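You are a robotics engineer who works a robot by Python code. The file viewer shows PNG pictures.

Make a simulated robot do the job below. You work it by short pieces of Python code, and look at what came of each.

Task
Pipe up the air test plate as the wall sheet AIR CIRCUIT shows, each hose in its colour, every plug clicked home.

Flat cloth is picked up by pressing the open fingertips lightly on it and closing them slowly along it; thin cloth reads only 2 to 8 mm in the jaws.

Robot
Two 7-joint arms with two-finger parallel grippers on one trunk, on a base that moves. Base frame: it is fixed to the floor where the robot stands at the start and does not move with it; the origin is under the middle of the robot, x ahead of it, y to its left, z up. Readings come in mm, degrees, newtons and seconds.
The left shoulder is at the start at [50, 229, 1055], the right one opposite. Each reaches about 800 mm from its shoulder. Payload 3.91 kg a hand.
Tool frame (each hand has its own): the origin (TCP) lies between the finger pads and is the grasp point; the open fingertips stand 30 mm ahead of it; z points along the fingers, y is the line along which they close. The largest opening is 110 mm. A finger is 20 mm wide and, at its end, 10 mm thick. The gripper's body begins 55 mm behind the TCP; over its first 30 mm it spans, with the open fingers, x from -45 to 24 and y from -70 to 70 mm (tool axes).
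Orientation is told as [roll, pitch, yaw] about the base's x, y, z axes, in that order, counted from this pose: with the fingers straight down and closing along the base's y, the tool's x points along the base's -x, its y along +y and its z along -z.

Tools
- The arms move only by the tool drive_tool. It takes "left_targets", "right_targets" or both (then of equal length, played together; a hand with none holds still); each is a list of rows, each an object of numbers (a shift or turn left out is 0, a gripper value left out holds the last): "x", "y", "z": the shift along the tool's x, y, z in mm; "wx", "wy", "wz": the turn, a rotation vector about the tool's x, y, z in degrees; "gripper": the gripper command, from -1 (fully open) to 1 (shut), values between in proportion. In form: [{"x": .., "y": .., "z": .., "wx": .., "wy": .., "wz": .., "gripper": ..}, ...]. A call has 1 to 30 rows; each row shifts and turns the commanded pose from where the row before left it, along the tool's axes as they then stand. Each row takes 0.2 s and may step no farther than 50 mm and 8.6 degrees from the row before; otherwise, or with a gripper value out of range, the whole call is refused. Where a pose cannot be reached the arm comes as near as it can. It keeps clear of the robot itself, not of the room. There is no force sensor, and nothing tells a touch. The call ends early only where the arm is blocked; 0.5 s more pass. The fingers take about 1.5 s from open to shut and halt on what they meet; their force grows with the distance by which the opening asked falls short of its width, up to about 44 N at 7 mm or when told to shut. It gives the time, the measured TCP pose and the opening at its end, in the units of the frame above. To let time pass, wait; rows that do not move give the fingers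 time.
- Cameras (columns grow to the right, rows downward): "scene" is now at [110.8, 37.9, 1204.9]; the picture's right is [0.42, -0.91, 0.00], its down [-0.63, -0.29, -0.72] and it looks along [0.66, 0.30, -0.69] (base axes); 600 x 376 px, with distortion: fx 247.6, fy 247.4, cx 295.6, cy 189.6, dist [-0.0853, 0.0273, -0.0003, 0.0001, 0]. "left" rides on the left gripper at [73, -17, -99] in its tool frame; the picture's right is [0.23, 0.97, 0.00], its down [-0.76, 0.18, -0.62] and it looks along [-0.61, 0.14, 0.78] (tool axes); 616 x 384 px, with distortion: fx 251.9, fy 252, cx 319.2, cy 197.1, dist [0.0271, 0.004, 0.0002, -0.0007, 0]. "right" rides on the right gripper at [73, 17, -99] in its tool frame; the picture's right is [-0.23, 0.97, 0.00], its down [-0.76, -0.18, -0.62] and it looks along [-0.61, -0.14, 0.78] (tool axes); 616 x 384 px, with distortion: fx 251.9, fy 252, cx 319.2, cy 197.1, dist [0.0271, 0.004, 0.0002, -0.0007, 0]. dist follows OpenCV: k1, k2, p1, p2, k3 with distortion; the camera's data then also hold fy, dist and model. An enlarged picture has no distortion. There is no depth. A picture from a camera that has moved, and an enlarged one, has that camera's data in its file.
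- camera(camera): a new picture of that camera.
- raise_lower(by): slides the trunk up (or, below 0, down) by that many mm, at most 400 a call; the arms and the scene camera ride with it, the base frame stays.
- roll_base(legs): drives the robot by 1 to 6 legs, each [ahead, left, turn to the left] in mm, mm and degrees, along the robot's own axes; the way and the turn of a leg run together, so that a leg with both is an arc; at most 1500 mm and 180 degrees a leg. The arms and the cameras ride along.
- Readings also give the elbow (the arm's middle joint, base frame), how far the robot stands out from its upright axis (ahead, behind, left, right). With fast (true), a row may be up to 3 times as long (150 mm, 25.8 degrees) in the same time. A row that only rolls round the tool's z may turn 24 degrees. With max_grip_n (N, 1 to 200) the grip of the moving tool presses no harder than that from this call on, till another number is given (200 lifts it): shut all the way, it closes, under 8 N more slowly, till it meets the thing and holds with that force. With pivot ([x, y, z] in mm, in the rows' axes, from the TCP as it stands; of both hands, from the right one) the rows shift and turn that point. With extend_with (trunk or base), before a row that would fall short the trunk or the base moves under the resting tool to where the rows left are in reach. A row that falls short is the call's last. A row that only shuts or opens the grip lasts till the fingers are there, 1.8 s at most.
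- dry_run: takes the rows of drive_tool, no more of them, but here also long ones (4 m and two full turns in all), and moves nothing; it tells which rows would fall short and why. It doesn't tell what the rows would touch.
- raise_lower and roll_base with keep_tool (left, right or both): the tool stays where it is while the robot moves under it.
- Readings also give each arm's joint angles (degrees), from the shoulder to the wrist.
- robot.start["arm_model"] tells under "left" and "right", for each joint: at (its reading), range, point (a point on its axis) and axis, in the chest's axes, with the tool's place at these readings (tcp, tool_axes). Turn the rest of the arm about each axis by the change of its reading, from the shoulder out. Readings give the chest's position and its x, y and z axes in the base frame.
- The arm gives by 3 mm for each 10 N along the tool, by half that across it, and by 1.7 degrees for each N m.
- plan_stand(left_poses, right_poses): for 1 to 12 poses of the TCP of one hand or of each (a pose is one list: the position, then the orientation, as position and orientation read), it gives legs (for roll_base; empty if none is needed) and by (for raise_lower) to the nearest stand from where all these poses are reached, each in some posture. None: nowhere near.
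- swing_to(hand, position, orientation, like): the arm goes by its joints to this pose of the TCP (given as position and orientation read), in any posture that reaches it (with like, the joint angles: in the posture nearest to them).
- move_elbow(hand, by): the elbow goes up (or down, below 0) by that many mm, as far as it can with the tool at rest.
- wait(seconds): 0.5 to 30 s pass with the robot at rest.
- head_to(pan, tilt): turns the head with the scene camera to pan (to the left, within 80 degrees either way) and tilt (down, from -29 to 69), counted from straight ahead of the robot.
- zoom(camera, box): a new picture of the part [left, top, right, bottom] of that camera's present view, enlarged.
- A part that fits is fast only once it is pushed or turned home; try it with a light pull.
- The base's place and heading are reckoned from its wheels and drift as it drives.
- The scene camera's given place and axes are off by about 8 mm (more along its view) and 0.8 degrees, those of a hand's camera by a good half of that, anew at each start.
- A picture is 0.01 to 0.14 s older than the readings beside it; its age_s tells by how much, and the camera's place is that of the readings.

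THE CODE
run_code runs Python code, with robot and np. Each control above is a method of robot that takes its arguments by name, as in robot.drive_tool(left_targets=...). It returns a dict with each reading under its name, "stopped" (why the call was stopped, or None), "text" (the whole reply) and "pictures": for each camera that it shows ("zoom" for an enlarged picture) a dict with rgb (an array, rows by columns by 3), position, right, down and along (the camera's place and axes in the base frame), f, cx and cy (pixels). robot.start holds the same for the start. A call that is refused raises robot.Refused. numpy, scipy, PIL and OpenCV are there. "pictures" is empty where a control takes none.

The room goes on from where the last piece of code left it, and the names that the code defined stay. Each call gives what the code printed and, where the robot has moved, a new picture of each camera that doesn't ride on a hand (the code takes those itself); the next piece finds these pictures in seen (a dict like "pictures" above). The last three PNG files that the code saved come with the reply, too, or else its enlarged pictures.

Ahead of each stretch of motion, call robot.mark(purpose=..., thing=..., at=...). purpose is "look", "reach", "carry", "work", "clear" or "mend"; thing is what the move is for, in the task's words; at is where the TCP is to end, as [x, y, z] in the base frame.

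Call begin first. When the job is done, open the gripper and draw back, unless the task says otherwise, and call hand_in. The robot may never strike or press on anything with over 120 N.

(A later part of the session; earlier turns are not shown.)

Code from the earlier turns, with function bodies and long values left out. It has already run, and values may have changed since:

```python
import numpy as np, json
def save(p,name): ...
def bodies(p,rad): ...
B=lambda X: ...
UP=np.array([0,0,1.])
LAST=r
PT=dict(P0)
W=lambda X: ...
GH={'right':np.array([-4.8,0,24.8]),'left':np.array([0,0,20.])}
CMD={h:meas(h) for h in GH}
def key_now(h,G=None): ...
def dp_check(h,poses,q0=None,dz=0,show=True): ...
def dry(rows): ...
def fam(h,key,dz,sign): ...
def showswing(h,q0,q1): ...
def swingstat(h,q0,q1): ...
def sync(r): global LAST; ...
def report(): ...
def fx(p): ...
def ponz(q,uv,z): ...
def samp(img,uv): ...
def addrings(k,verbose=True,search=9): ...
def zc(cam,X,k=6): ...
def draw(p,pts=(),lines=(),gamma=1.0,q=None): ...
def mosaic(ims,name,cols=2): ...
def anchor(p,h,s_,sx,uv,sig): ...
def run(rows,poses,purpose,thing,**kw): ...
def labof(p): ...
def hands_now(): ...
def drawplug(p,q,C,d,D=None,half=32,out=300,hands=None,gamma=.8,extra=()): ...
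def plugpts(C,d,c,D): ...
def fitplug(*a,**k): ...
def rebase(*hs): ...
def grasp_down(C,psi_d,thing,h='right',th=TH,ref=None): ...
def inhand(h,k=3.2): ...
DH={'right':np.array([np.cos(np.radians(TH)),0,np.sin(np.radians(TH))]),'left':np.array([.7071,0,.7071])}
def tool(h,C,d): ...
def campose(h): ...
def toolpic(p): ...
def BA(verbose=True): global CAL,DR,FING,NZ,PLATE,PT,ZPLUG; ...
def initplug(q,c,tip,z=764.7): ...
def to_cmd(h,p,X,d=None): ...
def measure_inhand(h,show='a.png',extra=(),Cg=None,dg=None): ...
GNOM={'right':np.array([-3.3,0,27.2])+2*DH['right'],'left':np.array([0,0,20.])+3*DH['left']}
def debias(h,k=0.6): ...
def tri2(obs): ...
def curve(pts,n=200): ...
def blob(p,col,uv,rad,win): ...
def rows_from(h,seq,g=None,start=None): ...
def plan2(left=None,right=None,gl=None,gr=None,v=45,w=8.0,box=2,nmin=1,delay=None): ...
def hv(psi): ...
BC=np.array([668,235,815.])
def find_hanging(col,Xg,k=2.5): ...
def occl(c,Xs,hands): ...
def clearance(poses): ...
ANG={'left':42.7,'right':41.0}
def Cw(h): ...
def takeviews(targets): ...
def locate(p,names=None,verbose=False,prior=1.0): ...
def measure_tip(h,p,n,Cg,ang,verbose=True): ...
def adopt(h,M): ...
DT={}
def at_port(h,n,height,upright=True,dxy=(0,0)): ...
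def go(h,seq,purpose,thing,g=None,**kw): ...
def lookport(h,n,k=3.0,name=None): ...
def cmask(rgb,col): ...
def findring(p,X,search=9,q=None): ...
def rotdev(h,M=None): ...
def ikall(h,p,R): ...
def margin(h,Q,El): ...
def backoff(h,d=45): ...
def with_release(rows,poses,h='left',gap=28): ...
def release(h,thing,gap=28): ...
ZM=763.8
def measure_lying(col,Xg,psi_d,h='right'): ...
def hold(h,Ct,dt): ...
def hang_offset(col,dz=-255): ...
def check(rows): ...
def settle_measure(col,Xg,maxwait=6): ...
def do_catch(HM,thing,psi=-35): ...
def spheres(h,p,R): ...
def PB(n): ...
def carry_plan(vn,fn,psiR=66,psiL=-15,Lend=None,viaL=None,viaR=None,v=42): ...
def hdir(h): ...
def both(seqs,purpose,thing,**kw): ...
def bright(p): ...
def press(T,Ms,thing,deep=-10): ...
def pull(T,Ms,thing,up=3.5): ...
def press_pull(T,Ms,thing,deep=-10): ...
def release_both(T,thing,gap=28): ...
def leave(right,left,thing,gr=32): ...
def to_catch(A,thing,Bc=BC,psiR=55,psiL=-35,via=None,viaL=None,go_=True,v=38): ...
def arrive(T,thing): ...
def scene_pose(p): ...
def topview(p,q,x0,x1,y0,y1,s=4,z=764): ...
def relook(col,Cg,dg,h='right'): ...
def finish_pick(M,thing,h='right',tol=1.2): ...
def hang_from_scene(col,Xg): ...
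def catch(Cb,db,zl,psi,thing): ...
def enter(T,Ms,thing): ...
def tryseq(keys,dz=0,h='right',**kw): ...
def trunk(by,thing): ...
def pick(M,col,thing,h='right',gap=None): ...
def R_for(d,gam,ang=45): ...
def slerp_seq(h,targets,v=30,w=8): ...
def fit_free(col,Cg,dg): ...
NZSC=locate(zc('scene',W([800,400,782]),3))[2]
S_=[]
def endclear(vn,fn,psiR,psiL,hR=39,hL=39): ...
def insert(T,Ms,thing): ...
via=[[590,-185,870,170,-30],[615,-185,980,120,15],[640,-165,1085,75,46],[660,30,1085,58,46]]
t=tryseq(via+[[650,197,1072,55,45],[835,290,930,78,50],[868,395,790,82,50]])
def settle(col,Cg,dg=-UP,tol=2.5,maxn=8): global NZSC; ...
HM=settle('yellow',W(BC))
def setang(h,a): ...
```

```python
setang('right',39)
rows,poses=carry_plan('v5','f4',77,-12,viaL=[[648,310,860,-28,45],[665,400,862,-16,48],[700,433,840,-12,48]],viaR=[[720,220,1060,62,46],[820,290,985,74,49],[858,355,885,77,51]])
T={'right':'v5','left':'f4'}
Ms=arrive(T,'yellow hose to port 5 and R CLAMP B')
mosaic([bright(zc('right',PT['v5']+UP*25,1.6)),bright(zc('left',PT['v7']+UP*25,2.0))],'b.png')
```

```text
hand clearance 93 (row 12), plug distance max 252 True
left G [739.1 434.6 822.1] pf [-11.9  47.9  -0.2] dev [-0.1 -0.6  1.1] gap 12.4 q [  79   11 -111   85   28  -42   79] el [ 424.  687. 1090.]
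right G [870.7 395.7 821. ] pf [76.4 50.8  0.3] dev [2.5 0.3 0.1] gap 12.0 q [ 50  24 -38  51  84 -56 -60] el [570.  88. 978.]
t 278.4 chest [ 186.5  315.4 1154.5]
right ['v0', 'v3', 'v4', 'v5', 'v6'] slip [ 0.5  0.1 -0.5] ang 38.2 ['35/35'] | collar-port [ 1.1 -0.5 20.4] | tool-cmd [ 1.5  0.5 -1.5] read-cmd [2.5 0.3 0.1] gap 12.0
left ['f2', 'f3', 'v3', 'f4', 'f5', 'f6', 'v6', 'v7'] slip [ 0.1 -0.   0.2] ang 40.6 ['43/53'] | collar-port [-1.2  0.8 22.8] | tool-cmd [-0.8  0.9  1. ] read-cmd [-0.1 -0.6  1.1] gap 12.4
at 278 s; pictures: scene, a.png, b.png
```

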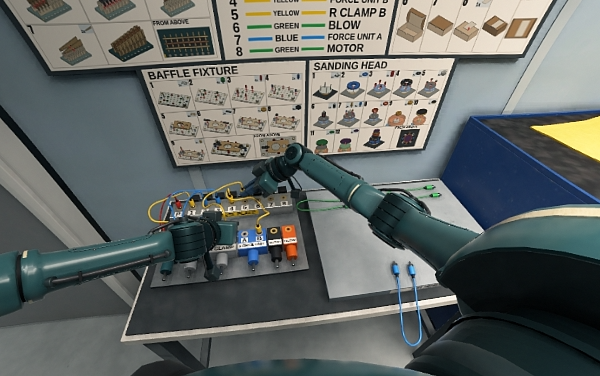

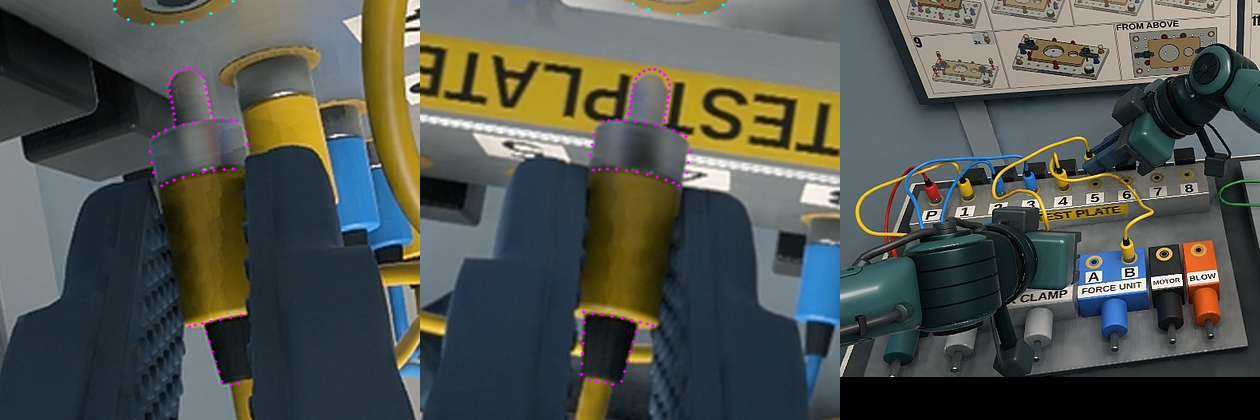

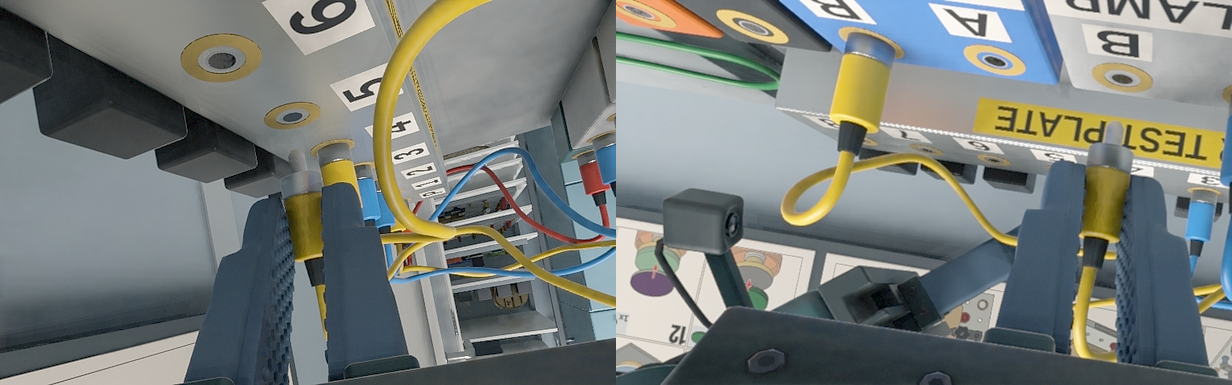

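```python
BIAS={'right':1.3,'left':1.3}
def insert(T,Ms,thing):
    seqs={}
    for h,n in T.items():
        adopt(h,Ms[h]); h0=Ms[h]['collar'][2]; seqs[h]=[at_port(h,n,z,dxy=-BIAS[h]*hdir(h)) for z in np.linspace(h0,11.5,4)[1:]]
    both(seqs,'work',thing); seqs={}
    for h,n in T.items():
        M=lookport(h,n,k=2.2); Ct=(GH[h]+M['Ct'])/2; dt=DT[h].copy(); adopt(h,M); GH[h]=Ct; DT[h]=dt
        seqs[h]=[at_port(h,n,z,dxy=-(BIAS[h]+e)*hdir(h)) for z,e in(((9,0),(6.5,.2),(4.5,.4),(2.5,.2)) if h=='right' else ((9,0),(7,0),(5,.1),(3.5,0)))]
    both(seqs,'work',thing); Ms={h:lookport(h,n,k=2.2) for h,n in T.items()}
    if all(Ms[h]['collar'][2]<7.4 for h in T): return press_pull(T,Ms,thing)
    print('CHECK ENTRY',[rotdev(h,Ms[h]) for h in T]); mosaic([bright(zc(h,PT[n]+UP*3,6))[60:330,130:490] for h,n in T.items()],'a.png'); return Ms
Ms=insert(T,Ms,'yellow plugs in port 5 and R CLAMP B')
```

```text
right ['v0', 'v4', 'v5', 'v6'] slip [ 0. -0.  0.] ang 37.8 ['35/35'] | collar-port [-1.6 -2.3 13. ] | tool-cmd [-1.3 -1.   1.4] read-cmd [-1.5 -0.8  0.9] gap 12.0
left ['f3', 'v3', 'f4', 'f5', 'f6', 'v6', 'v7'] slip [-0.2 -0.1  0.1] ang 40.9 ['42/50'] | collar-port [ 0.1 -1.2 10.7] | tool-cmd [ 1.1 -1.3 -0.8] read-cmd [ 1.7 -3.1 -0.5] gap 12.4
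right ['v1', 'v4', 'v5', 'v6'] slip [-0.  0. -0.] ang 37.8 ['38/40'] | collar-port [-0.8 -1.8  6.1] | tool-cmd [-0.5 -0.4  3.5] read-cmd [-0.7  0.2  3.4] gap 12.0
left ['f3', 'f4', 'f5', 'f6', 'v6', 'v7'] slip [-0.2  0.   0.5] ang 40.8 ['47/53'] | collar-port [-1.9  0.3  5.9] | tool-cmd [-1.2  0.1  2.5] read-cmd [-1.2 -1.7  3. ] gap 12.4
right ['v5', 'v6'] slip [-0.6 -0.1  0.6] ang 38.0 ['38/39'] | collar-port [-0.2 -0.6  0.2] | tool-cmd [-0.3 -0.6  9.7] read-cmd [-0.4  0.3  9.2] gap 12.0
left ['f2', 'f3', 'f4', 'f5', 'f6', 'v7'] slip [ 0.9  0.  -0.6] ang 38.2 ['45/55'] | collar-port [-3.9  0.7  0.1] | tool-cmd [-2.   0.4 10.2] read-cmd [-0.7  0.1 11.3] gap 12.4
right ['v5', 'v6'] slip [-0.3 -0.   0.3] ang 37.9 ['39/39'] | collar-port [-0.4 -0.9  0.2] | tool-cmd [-0.3 -0.5 -4.3] read-cmd [ 0.1  0.1 -5.1] gap 12.0
left ['f3', 'f4', 'f5', 'f6', 'v7'] slip [ 0.2 -0.1  0.1] ang 39.0 ['39/55'] | collar-port [-2.7  0.6  0.2] | tool-cmd [-0.7 -0.1 -3. ] read-cmd [ 0.7 -0.4 -1.9] gap 12.0
HOLDS [(array([0.1, 0.1, 0.1]), array([ 0.1,  0.2, -0. ])), (array([ 0.3,  0.2, -0.1]), array([ 0.2,  0.2, -0. ]))]
at 282 s; pictures: scene, a.png
```

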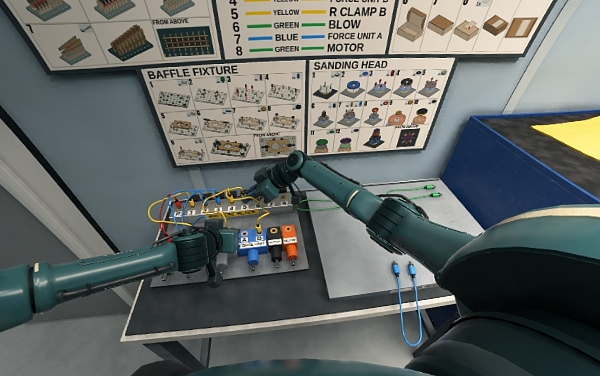

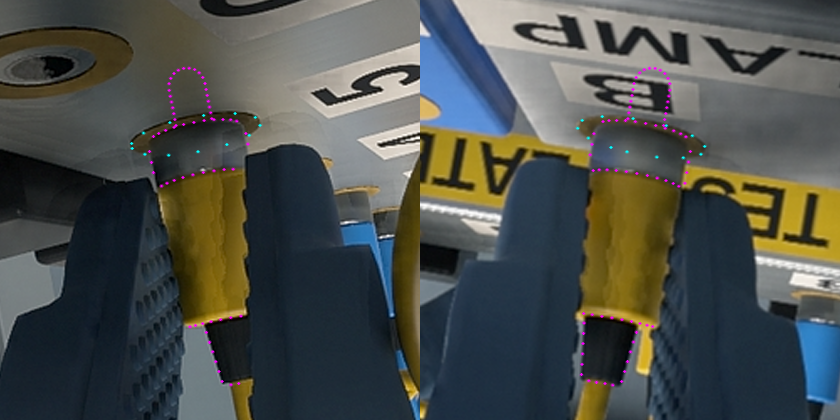

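```python
zs_,qs_=S_[-1][4][1]; gs=[B(ponz(qs_,uv,764)[0]) for c,uv,a in bodies(zs_,7) if c=='green']; print(gs)
g2a=min(gs,key=lambda X:X[0]); C,d,D,info,sd=fitplug([(zs_,qs_)],W(g2a),W(hv(-93)),prior=lambda C,d:[d[2]/.03,(C[2]-ZM)/.5],hands=[]); g2a=B(C); dg=np.degrees(np.arctan2(B(d)[1],B(d)[0])); print(g2a,dg,info)
release_both(T,'yellow plugs')
kR=key_now('right')
if leave([[*(kR[:3]-hv(kR[3])*35+[4,0,35]),kR[3],kR[4]],[835,220,890,82,15],[820,100,865,dg+180,-32],[*(g2a+[0,0,55]),dg+180,-42]],[backoff('left',55),[618,420,870,-25,45]],'green hose plug (port 6)',gr=22):
    ML_=measure_lying('green',W(g2a),dg); mosaic([ML_['p']['rgb'],ML_['im'],zc('scene',W([800,400,830]),4)['rgb'][:,100:520]],'a.png',3)
```

```text
[array([819. ,  75.6, 764. ])]
[820.1  77.3 763.8] -90.73294125868064 ['53/55']
hand clearance 112 (row 0), plug distance max 401
left G [619.2 419.  868.5] pf [-24.7  45.2   0.1] dev [ 1.1 -1.1 -1.5] gap 44.0 q [  87   23 -113  115   29  -48   77] el [ 392.  747. 1130.]
right G [819.6  77.1 816.7] pf [ 89.1 -41.9  -0.2] dev [-0.5 -0.2 -2.2] gap 21.9 q [  64   37  -76   60   42 -108  -48] el [ 591.   36. 1046.]
t 286.8 chest [ 186.2  315.1 1152.7]
plug [818.9  74.9 766.2] dir -92.7 rise 0.1 ['54/55'] [0.2 0.2 0.8 0.9 1.3] pic-cmd [-0.2 -1.4  0.2]
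at 287 s; pictures: scene, a.png
```

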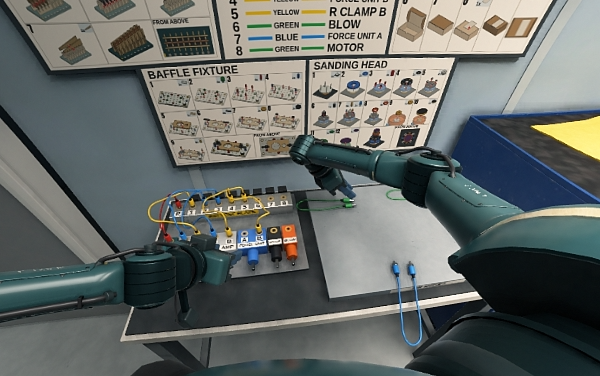

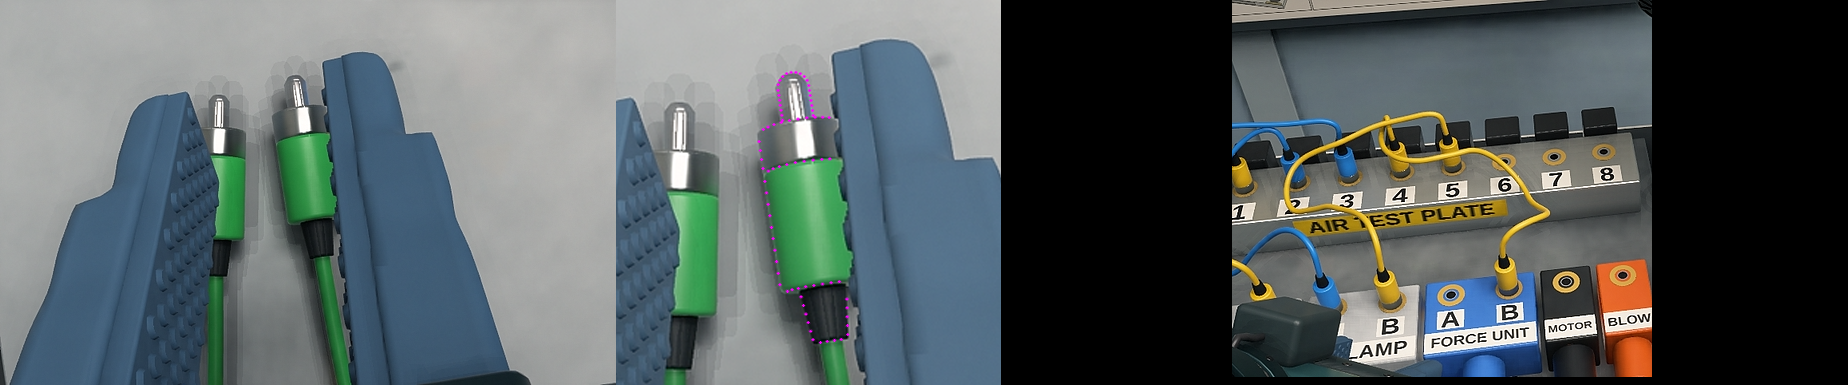

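```python
p=ML_['p']; q=fx(p); HN=[(*toolpic(p),LAST['right_finger_gap'])]
zs=zc('scene',ML_['C'],6); qs=scene_pose(zs)
Cb,db,D,info,sd=fitplug([(p,q)],ponz(q,(219,197),ML_['C'][2])[0],W(hv(-100)),prior=lambda C,d:[d[2]/.02,(C[2]-ML_['C'][2])/.5],hands=HN); print(B(Cb),np.degrees(np.arctan2(B(db)[1],B(db)[0])),info)
Ca,da=ML_['C'],ML_['d']; t_=np.cross(UP,da); print('s,t',(Cb-Ca)@da,(Cb-Ca)@t_)
mosaic([drawplug(p,q,Cb,db,hands=HN,out=377),zs['rgb']],'a.png')
```

```text
[842.9  74.7 766.2] -101.68277133959921 ['39/41']
s,t -0.9709078346817885 23.917196423254133
at 287 s; pictures: a.png
```

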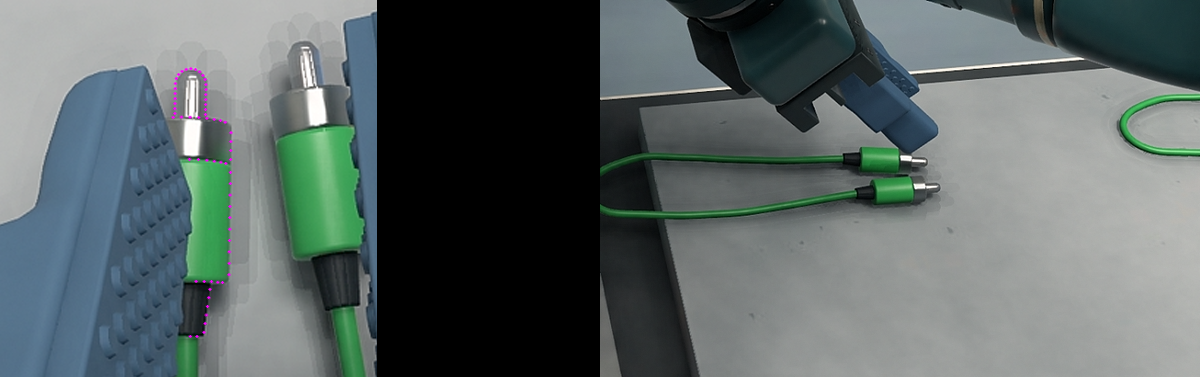

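```python
GH['right']=GNOM['right'].copy(); Cc,dc=to_cmd('right',p,Ca,da); c=B(Cc); c[2]=765.0; psi=86.; tB=B(t_); tB[2]=0
rows,poses=plan2(right=[[*(c-tB*3.9+[0,0,17]),psi,-42]],v=20); run(rows,poses,'reach','green hose plug (port 6)')
M2=relook('green',Ca,da); e=M2['e']; print(e)
want=np.array([0,-3.9,0]); p_,R=CMD['right']; print('tool y . t',R[:,1]@t_)
e2=R@(e-want); print(B(e2))
if abs(e[1]-want[1])<3.5:
    lat=e2*[1,1,0]; seq=[(p_+lat+UP*e2[2]*u,R) for u in(.15,.45,.75,1)]
    go('right',seq,'reach','green hose plug (port 6)')
    M2=relook('green',M2['C'],M2['d']); report()
mosaic([M2['p']['rgb'],M2['im']],'a.png')
```

```text
plug [817.1  77.3 765.3] from grip point: along -0.1 up -15.5 side -3.0 yaw -1.5 ['75/76'] [0.1 0.2 0.7]
[-10.5  -3.   11.5]
tool y . t -0.9997565412979355
[ -0.9   0.2 -15.5]
plug [817.6  76.9 765.1] from grip point: along -0.6 up -1.1 side -3.9 yaw -1.6 ['75/77'] [0.2 0.2 0.6]
left G [619.9 419.6 868.5] pf [-24.7  45.2   0. ] dev [ 1.2 -0.1 -0.6] gap 44.0 q [  87   23 -113  115   29  -48   77] el [ 392.  747. 1130.]
right G [813.5  76.4 765.4] pf [ 86.1 -41.9   0. ] dev [-0.8 -0.3 -1.1] gap 21.9 q [  61   32  -76   51   42 -102  -47] el [ 585.   58. 1024.]
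t 288.9 chest [ 186.2  315.1 1152.7]
at 289 s; pictures: scene, a.png
```

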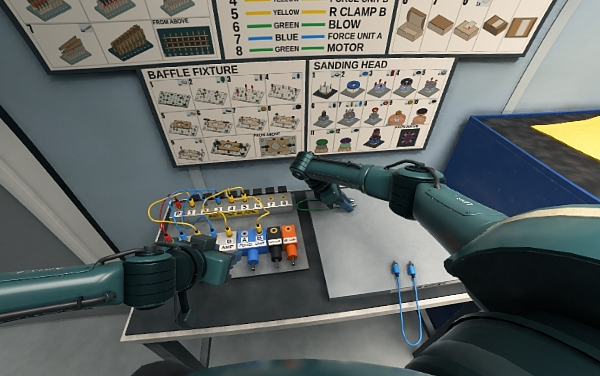

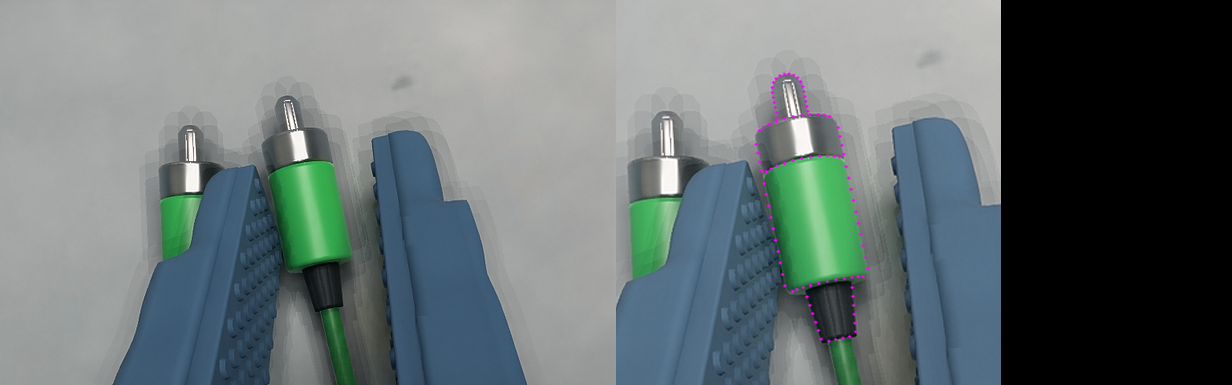

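```python
M2['e']=M2['e']*[1,0,1]
im=finish_pick(M2,'green hose plug (port 6)',tol=.8); mosaic([im],'a.png',1)
via=[[815,75,860,84,-32],[815,70,975,72,15],[805,60,1082,60,46],[720,110,1085,56,46]]
print(to_catch([650,180,1072],'green hose',via=via,Bc=BC+[0,-10,0],go_=False))
```

```text
left G [619.9 419.6 868.5] pf [-24.7  45.2   0.1] dev [ 1.2 -0.2 -0.6] gap 44.0 q [  87   23 -113  115   29  -48   77] el [ 392.  747. 1130.]
right G [815.4  77.7 765. ] pf [ 86.2 -41.9   0.1] dev [ 1.1  0.4 -0.4] gap 12.2 q [  61   32  -76   50   41 -102  -47] el [ 590.   58. 1026.]
t 289.8 chest [ 186.1  315.  1152.7]
right in hand [-3.   0.1 28.1] along 0.3 up -0.4 angle 42.1 side 0.3 ['38/40'] [0.2 0.2 0.8 0.9 1.2]
hand clearance 163 (row 22), plug distance max 409
True
at 290 s; pictures: scene, a.png
```

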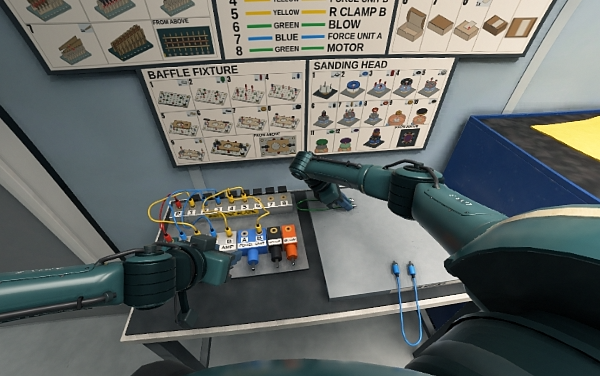

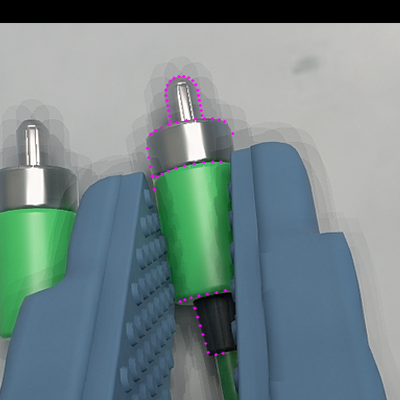

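```python
via=[[815,60,860,84,-32],[815,25,965,70,20],[815,15,1040,58,45],[812,17,1100,56,45]]
if to_catch([648,190,1075],'green hose',via=via):
    sync(robot.wait(seconds=1.0)); HM=settle('green',W(BC),maxn=6)
```

```text
hand clearance 165 (row 25), plug distance max 454
left G [622.6 265.1 820.7] pf [-35.   44.9   0.2] dev [-0.3 -1.5  0.8] gap 44.0 q [  78   -2 -113   96   28  -46   74] el [ 448.  622. 1082.]
right G [ 649.6  190.1 1075.5] pf [55.2 44.8 -0.2] dev [1.7 0.1 0.5] gap 12.2 q [ 44 104 -32 136 104 -46   3] el [ 381. -181. 1215.]
t 295.4 chest [ 186.9  314.4 1154.8]
296.9 [706.1 228.  819.6] [-15.7  -0.6 -98.8] ['29/53', '17/25']
303.3 [655.8 224.5 827.6] [ -8.3 -11.3 -99. ] ['19/33', '59/75']
308.0 [676.8 222.3 830.6] [ 21.1 -18.9 -95.9] ['41/68', '22/48']
314.6 [685.4 218.5 824.9] [ -3.7  -8.8 -99.5] ['74/77', '65/77']
318.6 [685.4 218.5 824.8] [ -3.1  -9.  -99.5] ['73/77', '61/77']
321.9 [685.4 218.5 824.8] [ -3.1  -9.  -99.5] ['73/77', '60/77']
at 322 s; pictures: scene, a.png
```

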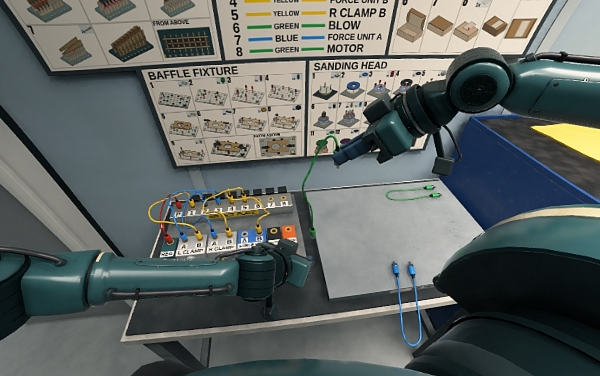

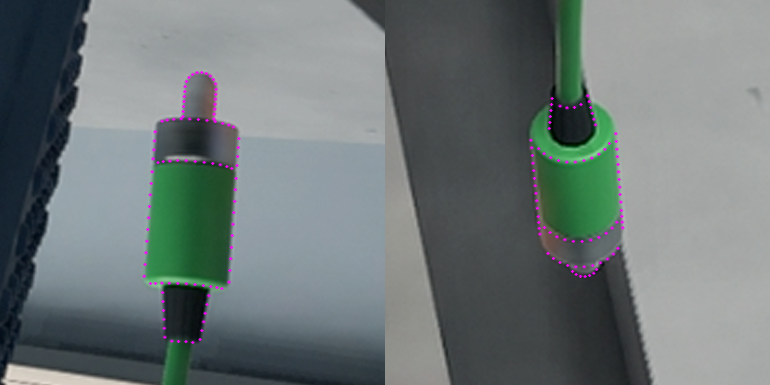

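```python
do_catch(HM,'green hose, second plug')
setang('right',41); setang('left',max(ANG['left'],41.5))
rows,poses=carry_plan('v6','f8',78,-25,viaL=[[695,240,845,-31,46]],viaR=[[740,190,1040,64,46],[835,250,950,76,49],[858,315,875,78,49]])
```

```text
catch at [685.3 218.2 826.4] tilt 1.6 ahead 79
left G [684.5 215.6 828.4] pf [-35.   45.8   0.2] dev [-0.7 -2.7  2.1] gap 12.5 q [  79  -13 -112   76   39  -38   66] el [ 459.  563. 1090.]
right G [ 649.9  189.7 1075.6] pf [55.2 44.8 -0.1] dev [ 1.9 -0.3  0.6] gap 12.2 q [ 45 104 -32 136 104 -47   3] el [ 384. -180. 1214.]
t 323.9 chest [ 187.3  314.5 1153.1]
left in hand [ 4.5 -0.  23.2] along 2.5 up 0.9 angle 43.2 side -0.4 ['51/55'] [0.9 0.2 0.3 1.4 0.6]
right in hand [-2.4  0.3 28.1] along 0.4 up 0.3 angle 37.6 side 0.3 ['38/42'] [0.4 0.8 0.4 0.4 1.7]
hand clearance 44 (row 12), plug distance max 247 True
at 324 s; pictures: scene, a.png
```

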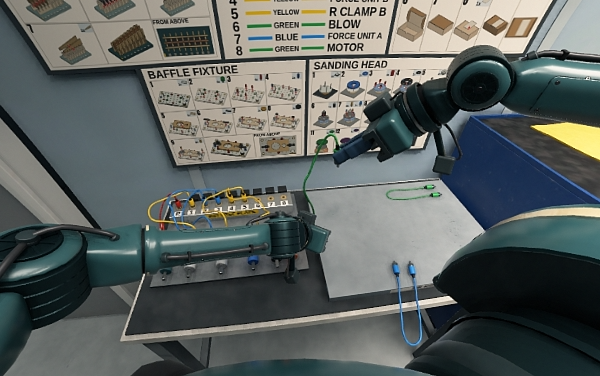

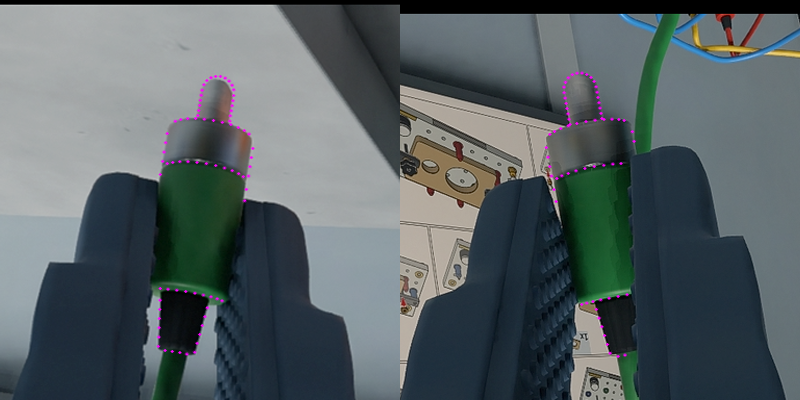

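```python
T={'right':'v6','left':'f8'}
Ms=arrive(T,'green hose to port 6 and BLOW')
mosaic([bright(zc('right',PT['v6']+UP*25,1.6)),bright(zc('left',PT['v6']+UP*25,2.0))],'b.png')
```

```text
left G [738.2 276.4 820.8] pf [-25.   47.    0.2] dev [-1.4  0.9 -0.3] gap 12.5 q [  78  -10 -111   69   38  -38   68] el [ 456.  577. 1084.]
right G [869.6 357.1 819.8] pf [78. 49. -0.] dev [ 1.4  1.6 -1.2] gap 12.2 q [ 51  31 -44  54  92 -57 -62] el [568.  51. 992.]
t 326.9 chest [ 185.7  315.8 1154.9]
right ['v3', 'v4', 'v5', 'v6', 'v7'] slip [ 0.6  0.3 -0.3] ang 39.0 ['39/41'] | collar-port [-0.3  0.2 21.1] | tool-cmd [ 0.4  1.3 -0.7] read-cmd [ 1.4  1.6 -1.2] gap 12.2
left ['v6', 'f7', 'v7', 'f8', 'v8'] slip [ 0.  -0.2  0. ] ang 43.1 ['52/60'] | collar-port [-1.4  1.4 21.6] | tool-cmd [-1.3  1.6 -0.5] read-cmd [-1.4  0.9 -0.3] gap 12.5
at 327 s; pictures: scene, a.png, b.png
```

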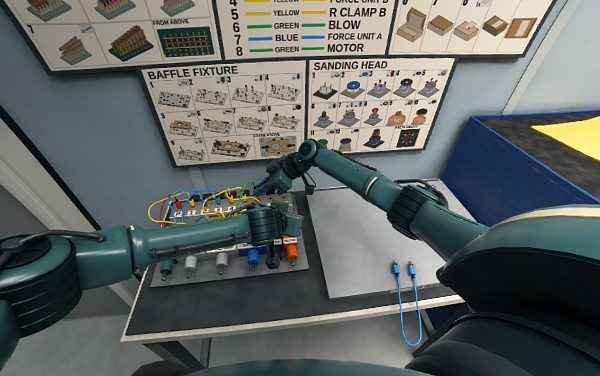

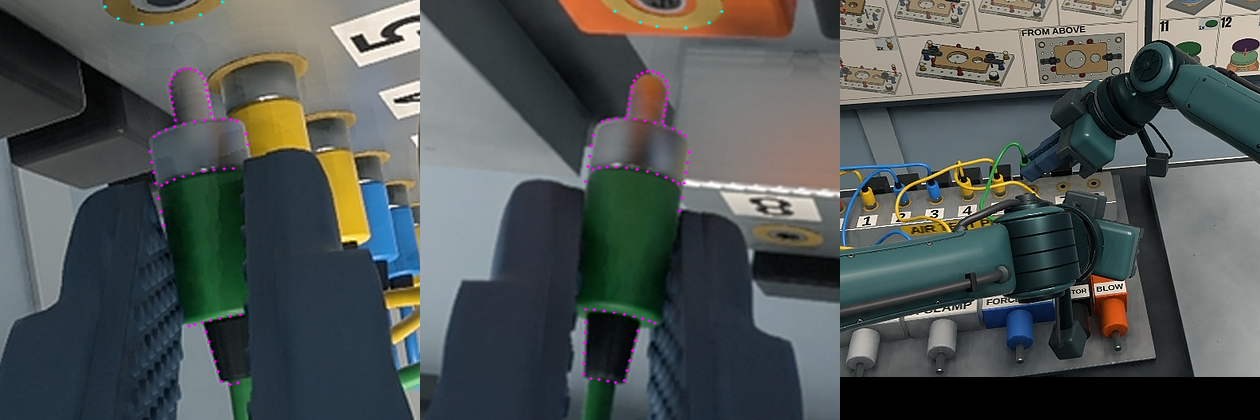

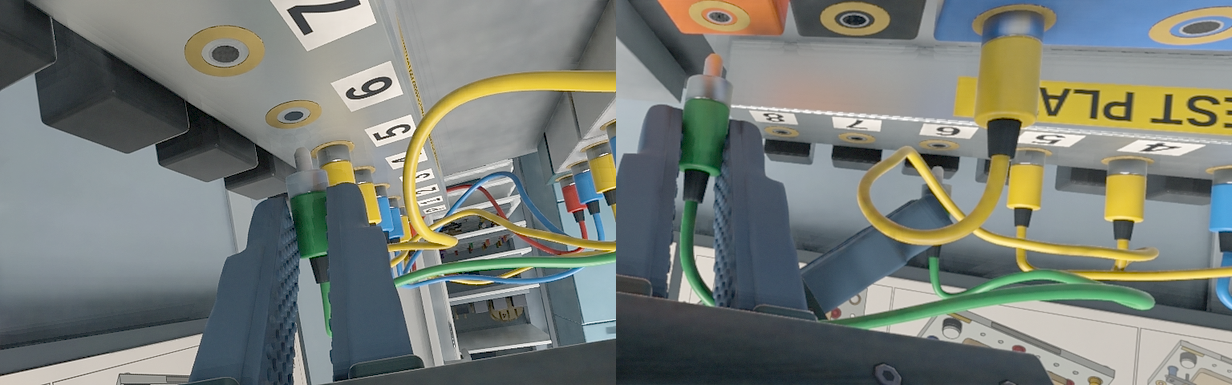

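```python
Ms=insert(T,Ms,'green plugs in port 6 and BLOW')
```

```text
right ['v3', 'v5', 'v6', 'v7'] slip [-0.  -0.1  0.1] ang 38.0 ['33/35'] | collar-port [-1.5 -2.9 10.9] | tool-cmd [-1.4 -1.4 -0.6] read-cmd [-1.9 -1.5  0.2] gap 12.2
left ['v6', 'f7', 'v7', 'f8', 'v8'] slip [ 0.1  0.  -0.2] ang 42.8 ['50/58'] | collar-port [-0.4  0.3  9.9] | tool-cmd [ 1.1 -0.3 -1.7] read-cmd [ 2.1 -2.3 -1.2] gap 12.5
right ['v5', 'v6', 'v7'] slip [-0.  0.  0.] ang 38.2 ['37/39'] | collar-port [-0.1 -1.2  7.2] | tool-cmd [0.5 0.3 4.7] read-cmd [1.3 0.4 5.1] gap 12.2
left ['v6', 'f7', 'v7', 'f8', 'v8'] slip [ 0.1 -0.  -0.3] ang 42.9 ['48/58'] | collar-port [-1.9  0.8  7.4] | tool-cmd [-0.5  0.1  3.8] read-cmd [-0.4 -0.4  4.5] gap 12.5
CHECK ENTRY [(array([-0.4, -0.3,  0.2]), array([-0.4, -0.2,  0.1])), (array([0.1, 0. , 0.3]), array([ 0.1, -0. ,  0.2]))]
at 329 s; pictures: scene, a.png
```

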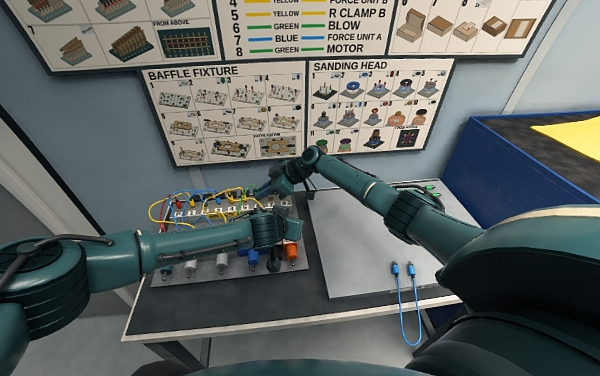

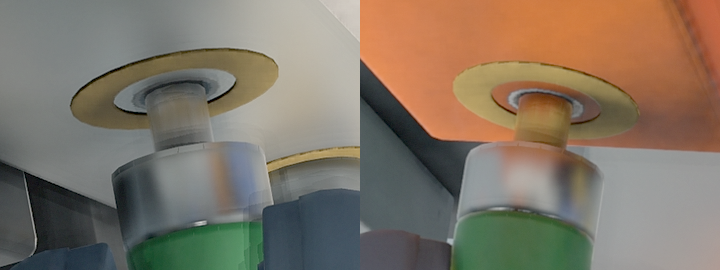

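```python
Ms=press_pull(T,Ms,'green plugs in port 6 and BLOW')
```

```text
right ['v6', 'v7'] slip [-0.1 -0.   0.2] ang 38.3 ['40/43'] | collar-port [-0.1 -0.9  0.4] | tool-cmd [-0.3 -0.9 10. ] read-cmd [ 0.3 -0.9  9.3] gap 12.2
left ['v6', 'f7', 'v7', 'f8', 'v8'] slip [-0.4  0.1  0.4] ang 43.3 ['51/56'] | collar-port [-0.9  0.5  0.4] | tool-cmd [-1.4  0.5 10.2] read-cmd [-0.3 -1.8 10.9] gap 12.5
right ['v3', 'v6', 'v7'] slip [0.  0.  0.1] ang 38.0 ['42/43'] | collar-port [ 0.  -0.9  0.4] | tool-cmd [ 0.3  0.4 -3.9] read-cmd [-0.   0.6 -2.5] gap 12.2
left ['v6', 'f7', 'v7', 'f8', 'v8'] slip [-0.3  0.1  0.3] ang 43.2 ['52/56'] | collar-port [-1.   0.5  0.3] | tool-cmd [-0.2  0.2 -3.1] read-cmd [ 0.1 -1.8 -2.7] gap 12.5
HOLDS [(array([-0.1,  0.2,  0.3]), array([-0.1,  0.3,  0.3])), (array([0.3, 0.2, 0. ]), array([0.3, 0.3, 0. ]))]
at 331 s; pictures: scene, a.png
```

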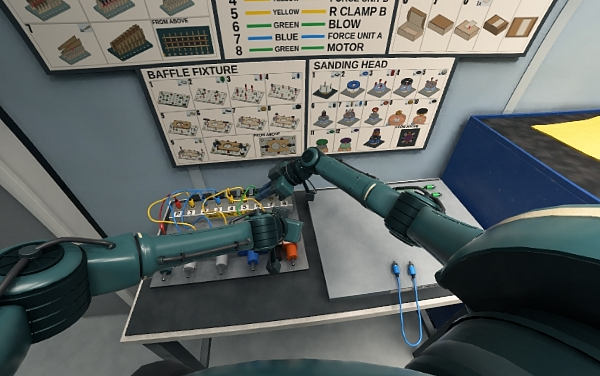

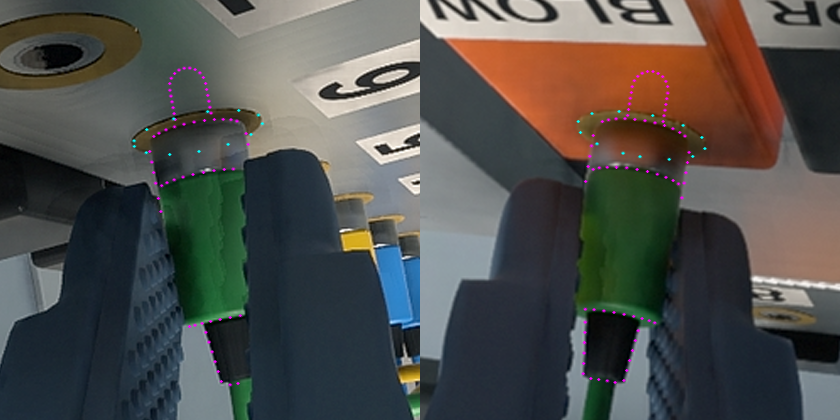

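```python
zs=zc('scene',W([578,5,764]),6); qs=scene_pose(zs); bs=sorted([B(ponz(qs,uv,764)[0]) for c,uv,a in bodies(zs,7) if c=='blue'],key=lambda X:X[1]); print(bs)
C,d,D,info,sd=fitplug([(zs,qs)],W(bs[0]),W(hv(-13)),prior=lambda C,d:[d[2]/.03,(C[2]-ZM)/.5],hands=[]); b1r=B(C); dg=np.degrees(np.arctan2(B(d)[1],B(d)[0])); print(b1r,dg,info)
_G=GH['right'].copy(); GH['right']=GNOM['right'].copy(); ps=dg+180
for dz in(0,50,100):
    print(dz,tryseq([backoff('right'),[770,130,900,100,15],[660,0,860,145,-30],[*(b1r+[0,0,50]),ps,-42],[*b1r,ps,-42],[620,-25,860,150,-25],[635,-30,965,110,20],[630,-25,1040,75,45],[630,-20,1095,62,45],[650,190,1075,55,45],[835,220,930,78,50],[868,315,790,78,50]],dz))
GH['right']=_G; save(zs,'a.png')
```

```text
[array([575.9, -14.4, 764. ]), array([585.3,  24.1, 764. ])]
[573.9 -13.9 763.8] -12.626807380999393 ['63/75']
0 (53, 'every row is in reach')
50 (53, 'every row is in reach')
100 (53, 'right hand would fall short: row 27 (row 27: joint 4 at its end (1 is at the shoulder); short by 13.0 mm and 0.0 degrees; the last pose is in reach with the trunk moved by -150.0 mm; with extend_with the robot looks for a place fr')
at 331 s; pictures: scene, a.png
```

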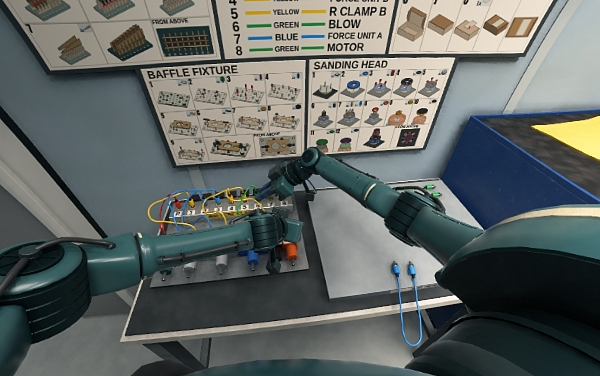

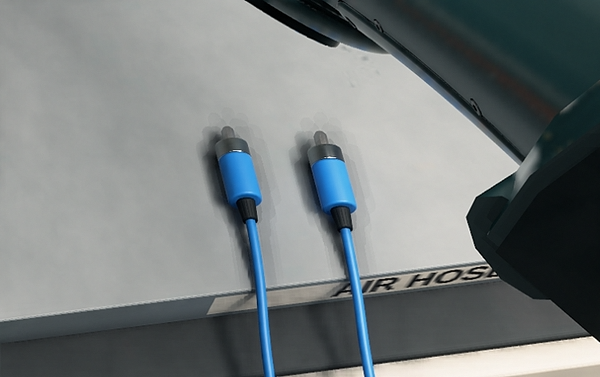

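```python
release_both(T,'green plugs')
kR=key_now('right')
if leave([[*(kR[:3]-hv(kR[3])*35+[4,0,35]),kR[3],kR[4]],[770,130,900,100,15],[660,0,860,145,-30],[*(b1r+[0,0,50]),ps,-42]],[backoff('left',60),[615,320,850,-30,45]],'blue hose plug (port 7)',gr=30):
    ML_=measure_lying('blue',W(b1r),dg); mosaic([ML_['im'],zc('scene',W([800,360,830]),5)['rgb']],'a.png',2)
```

```text
hand clearance 52 (row 0), plug distance max 338
left G [616.4 318.7 851.9] pf [-30.2  45.2   0.3] dev [ 1.3 -1.3  1.9] gap 44.3 q [  83    7 -112  107   29  -51   78] el [ 436.  671. 1105.]
right G [574.5 -13.6 812.6] pf [167.2 -41.8  -0.3] dev [ 0.7  0.2 -1.1] gap 30.3 q [ 24 104 -89 142 -13 -60 -54] el [ 394. -176. 1202.]
t 336.2 chest [ 186.4  314.9 1152.3]
plug [574.  -14.2 765.2] dir -12.6 rise 2.8 ['68/72'] [0.2 0.1 0.7 1.  1.3] pic-cmd [1.3 0.4 0.3]
at 336 s; pictures: scene, a.png
```

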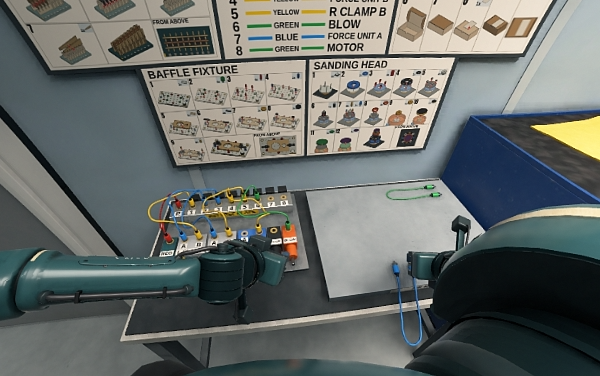

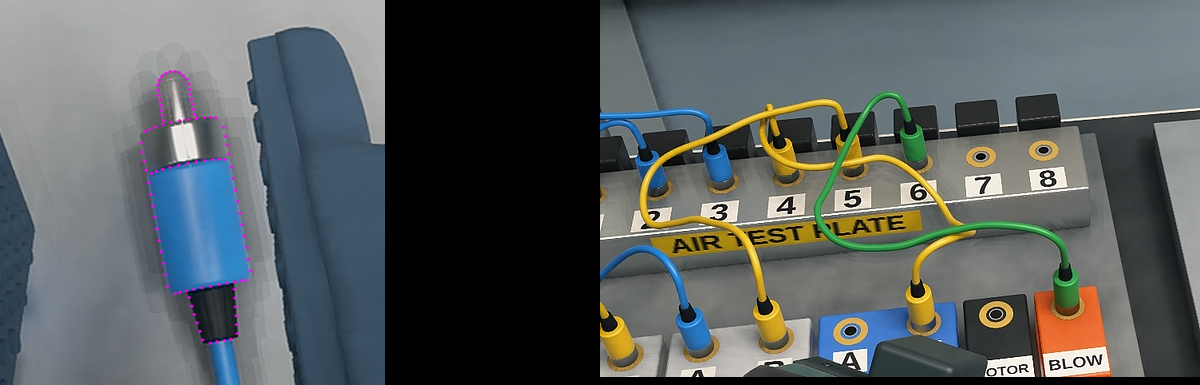

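```python
M2=pick(ML_,'blue','blue hose plug (port 7)')
via=[[610,-18,860,152,-25],[622,-22,965,112,20],[618,-22,1040,76,45],[618,-18,1098,62,45]]
ok=abs((GH['right']-GNOM['right'])@DH['right'])<4 and 11<LAST['right_finger_gap']<14
print(ok,tryseq(via+[[648,185,1075,55,45],[835,220,930,78,50],[868,315,790,78,50]]))
```

```text
pick at [572.7 -14.6 764.5] 167.3
plug [574.  -13.6 766.7] from grip point: along 1.1 up -0.2 side 0.9 yaw 0.4 ['73/76'] [0.2 0.1 0.5]
left G [616.4 318.8 851.9] pf [-30.3  45.    0.3] dev [ 0.7 -1.   1.2] gap 44.3 q [  83    7 -112  107   29  -51   78] el [ 436.  671. 1105.]
right G [573.2 -12.3 766. ] pf [167.6 -41.9   0.4] dev [0.5 2.4 1.5] gap 12.2 q [ 22  95 -92 135 -18 -63 -50] el [ 418. -178. 1156.]
t 338.1 chest [ 186.4  314.9 1152.3]
right in hand [-2.1  0.1 28.3] along 1.1 up -0.0 angle 37.8 side -0.3 ['40/43'] [0.3 0.2 0.7 1.  1.2]
True (33, 'every row is in reach')
at 338 s; pictures: scene, a.png
```

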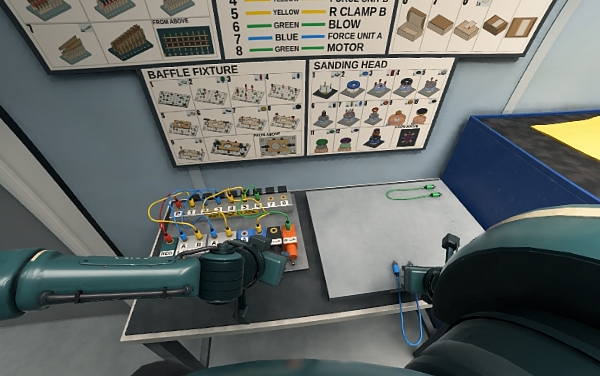

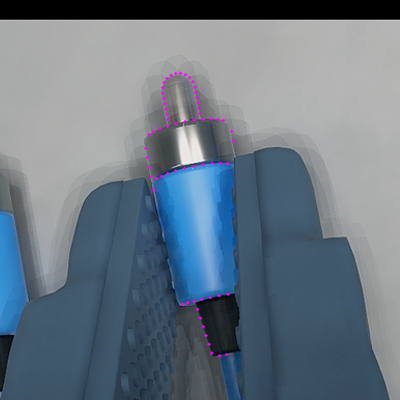

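```python
def settle(col,Cg0,dg=-UP,tol=2.5,maxn=7):
    global NZSC
    S_=[]
    for i in range(maxn):
        NZSC=NZSC if i else locate(zc('scene',W([800,400,782]),3))[2]
        try: o=fit_free(col,Cg0,dg); n=[list(map(int,s_.split('/'))) for s_ in o[3]]; good=all(a>.75*b and a>25 for a,b in n)
        except Exception as e: good=False
        if not good: print(LAST['t'],'moving or hidden'); S_=[]; sync(robot.wait(seconds=1.5)); continue
        S_.append(o); print(LAST['t'],B(o[0]),B(o[1])*100,o[3])
        if len(S_)>=2:
            sp=np.ptp([o[0] for o in S_[-2:]],axis=0).max()
            if sp<tol*.6: break
        sync(robot.wait(seconds=0.5))
    if not S_: save(zc('left',Cg0,2.2),'a.png'); return None
    o=S_[-1]; mosaic([drawplug(p,q,o[0],o[1],out=385) for p,q in o[4]],'a.png')
    return np.mean([o[0] for o in S_[-2:]],0),o[1],o[2]
if to_catch([645,185,1075],'blue hose',via=via,v=34,Bc=BC+[-3,-8,3]):
    sync(robot.wait(seconds=2.0)); HM=settle('blue',W(BC))
```

```text
hand clearance 162 (row 28), plug distance max 386
left G [618.  259.  823.6] pf [-35.5  44.9   0.3] dev [-1.9  0.4  0.7] gap 44.3 q [  79   -3 -113   96   28  -47   75] el [ 449.  618. 1089.]
right G [ 645.6  185.8 1076.7] pf [54.8 45.   0.6] dev [0.8 0.7 1.7] gap 12.2 q [ 29 118 -24 137 119 -33  -7] el [ 356. -160. 1288.]
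t 344.4 chest [ 186.7  315.  1155. ]
346.8 [680.7 216.2 822.6] [ -2.2  -9.2 -99.6] ['73/77', '66/77']
347.3 [680.7 216.2 822.6] [ -2.1  -9.2 -99.5] ['72/77', '66/77']
at 347 s; pictures: scene, a.png
```

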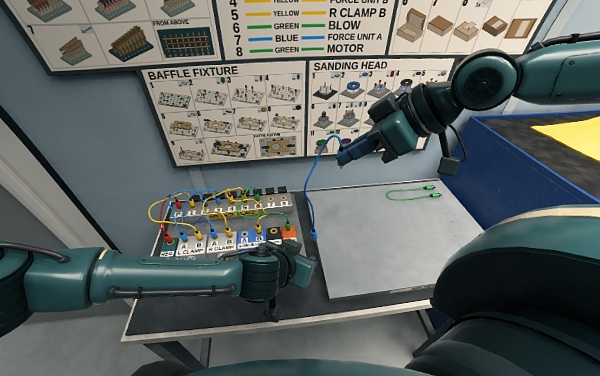

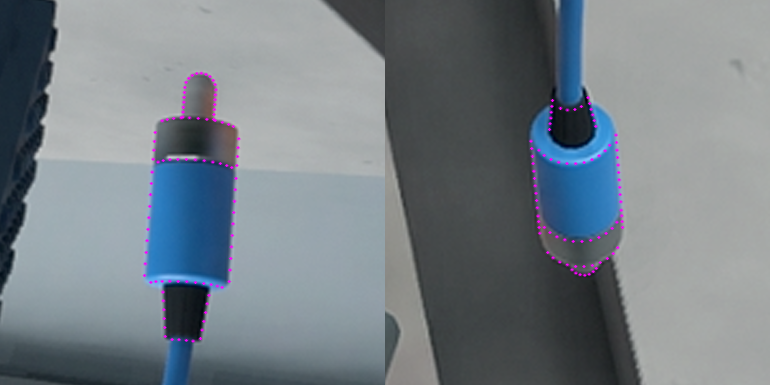

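```python
do_catch(HM,'blue hose, second plug')
setang('right',38.5); setang('left',max(ANG['left'],41.5))
rows,poses=carry_plan('v7','f5',77,-10,viaL=[[660,280,865,-28,45],[662,365,865,-15,48],[698,395,838,-10,48]],viaR=[[710,190,1070,62,46],[810,225,1000,74,49],[856,280,890,77,51]])
```

```text
catch at [681.4 215.8 822.9] tilt 2.1 ahead 76
left G [681.6 215.  821.8] pf [-35.4  46.5   0.1] dev [ 0.3 -0.8 -1.1] gap 12.7 q [  78  -14 -113   76   36  -38   68] el [ 457.  559. 1086.]
right G [ 645.7  185.7 1076.8] pf [54.8 45.   0.6] dev [0.8 0.6 1.8] gap 12.2 q [ 29 118 -24 136 119 -33  -8] el [ 356. -161. 1285.]
t 349.3 chest [ 186.3  314.5 1153. ]
left in hand [ 2.2 -0.1 21.1] along -0.7 up 0.8 angle 43.2 side -0.1 ['50/52'] [0.8 0.2 0.3 1.5 0.6]
right in hand [-1.7  0.1 28.1] along 0.2 up 0.4 angle 37.0 side 0.1 ['42/43'] [0.4 0.7 0.4 0.4 1.6]
hand clearance 118 (row 11), plug distance max 250 True
at 349 s; pictures: scene, a.png
```

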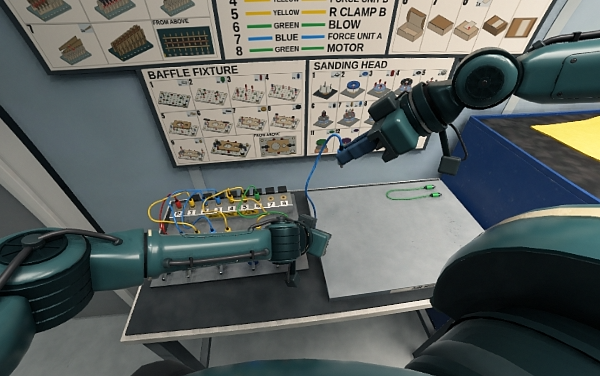

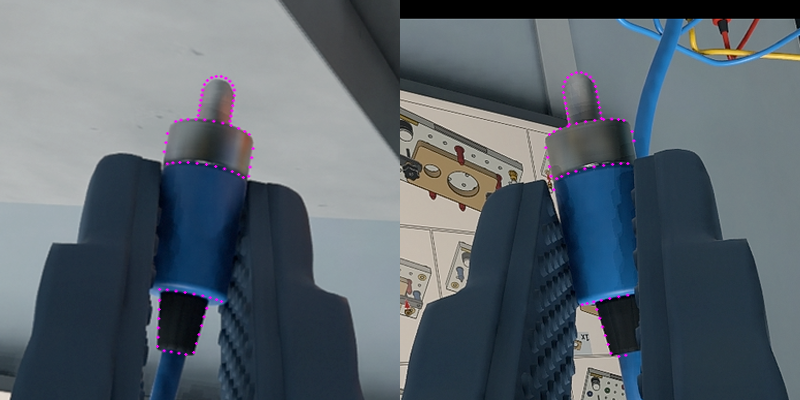

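```python
T={'right':'v7','left':'f5'}
Ms=arrive(T,'blue hose to port 7 and FORCE UNIT A')
mosaic([bright(zc('right',PT['v7']+UP*25,1.6)),bright(zc('left',PT['f5']+UP*30,1.6))],'b.png')
```

```text
left G [739.1 397.  821. ] pf [-9.7 46.9 -0.2] dev [-0.2  1.7 -0. ] gap 12.7 q [  79    4 -111   81   30  -46   82] el [ 439.  653. 1089.]
right G [868.1 312.1 821.2] pf [77.1 51.  -0.1] dev [-0.2 -3.3  0.4] gap 12.2 q [ 44  34 -34  57  91 -60 -65] el [551.  31. 980.]
t 352.8 chest [ 186.2  314.6 1154.1]
right ['v4', 'v6', 'v7', 'v8'] slip [ 0.5  0.2 -0.7] ang 37.2 ['39/40'] | collar-port [-1.2 -3.8 22.5] | tool-cmd [-0.7 -2.3  0.7] read-cmd [-0.2 -3.3  0.4] gap 12.2
left ['f3', 'v3', 'f4', 'v4', 'f5', 'f6', 'f7', 'v8'] slip [-0.1 -0.1  0.3] ang 42.8 ['50/54'] | collar-port [-1.2  1.8 21.9] | tool-cmd [-1.4  2.   0.1] read-cmd [-0.2  1.7 -0. ] gap 12.7
at 353 s; pictures: scene, a.png, b.png
```

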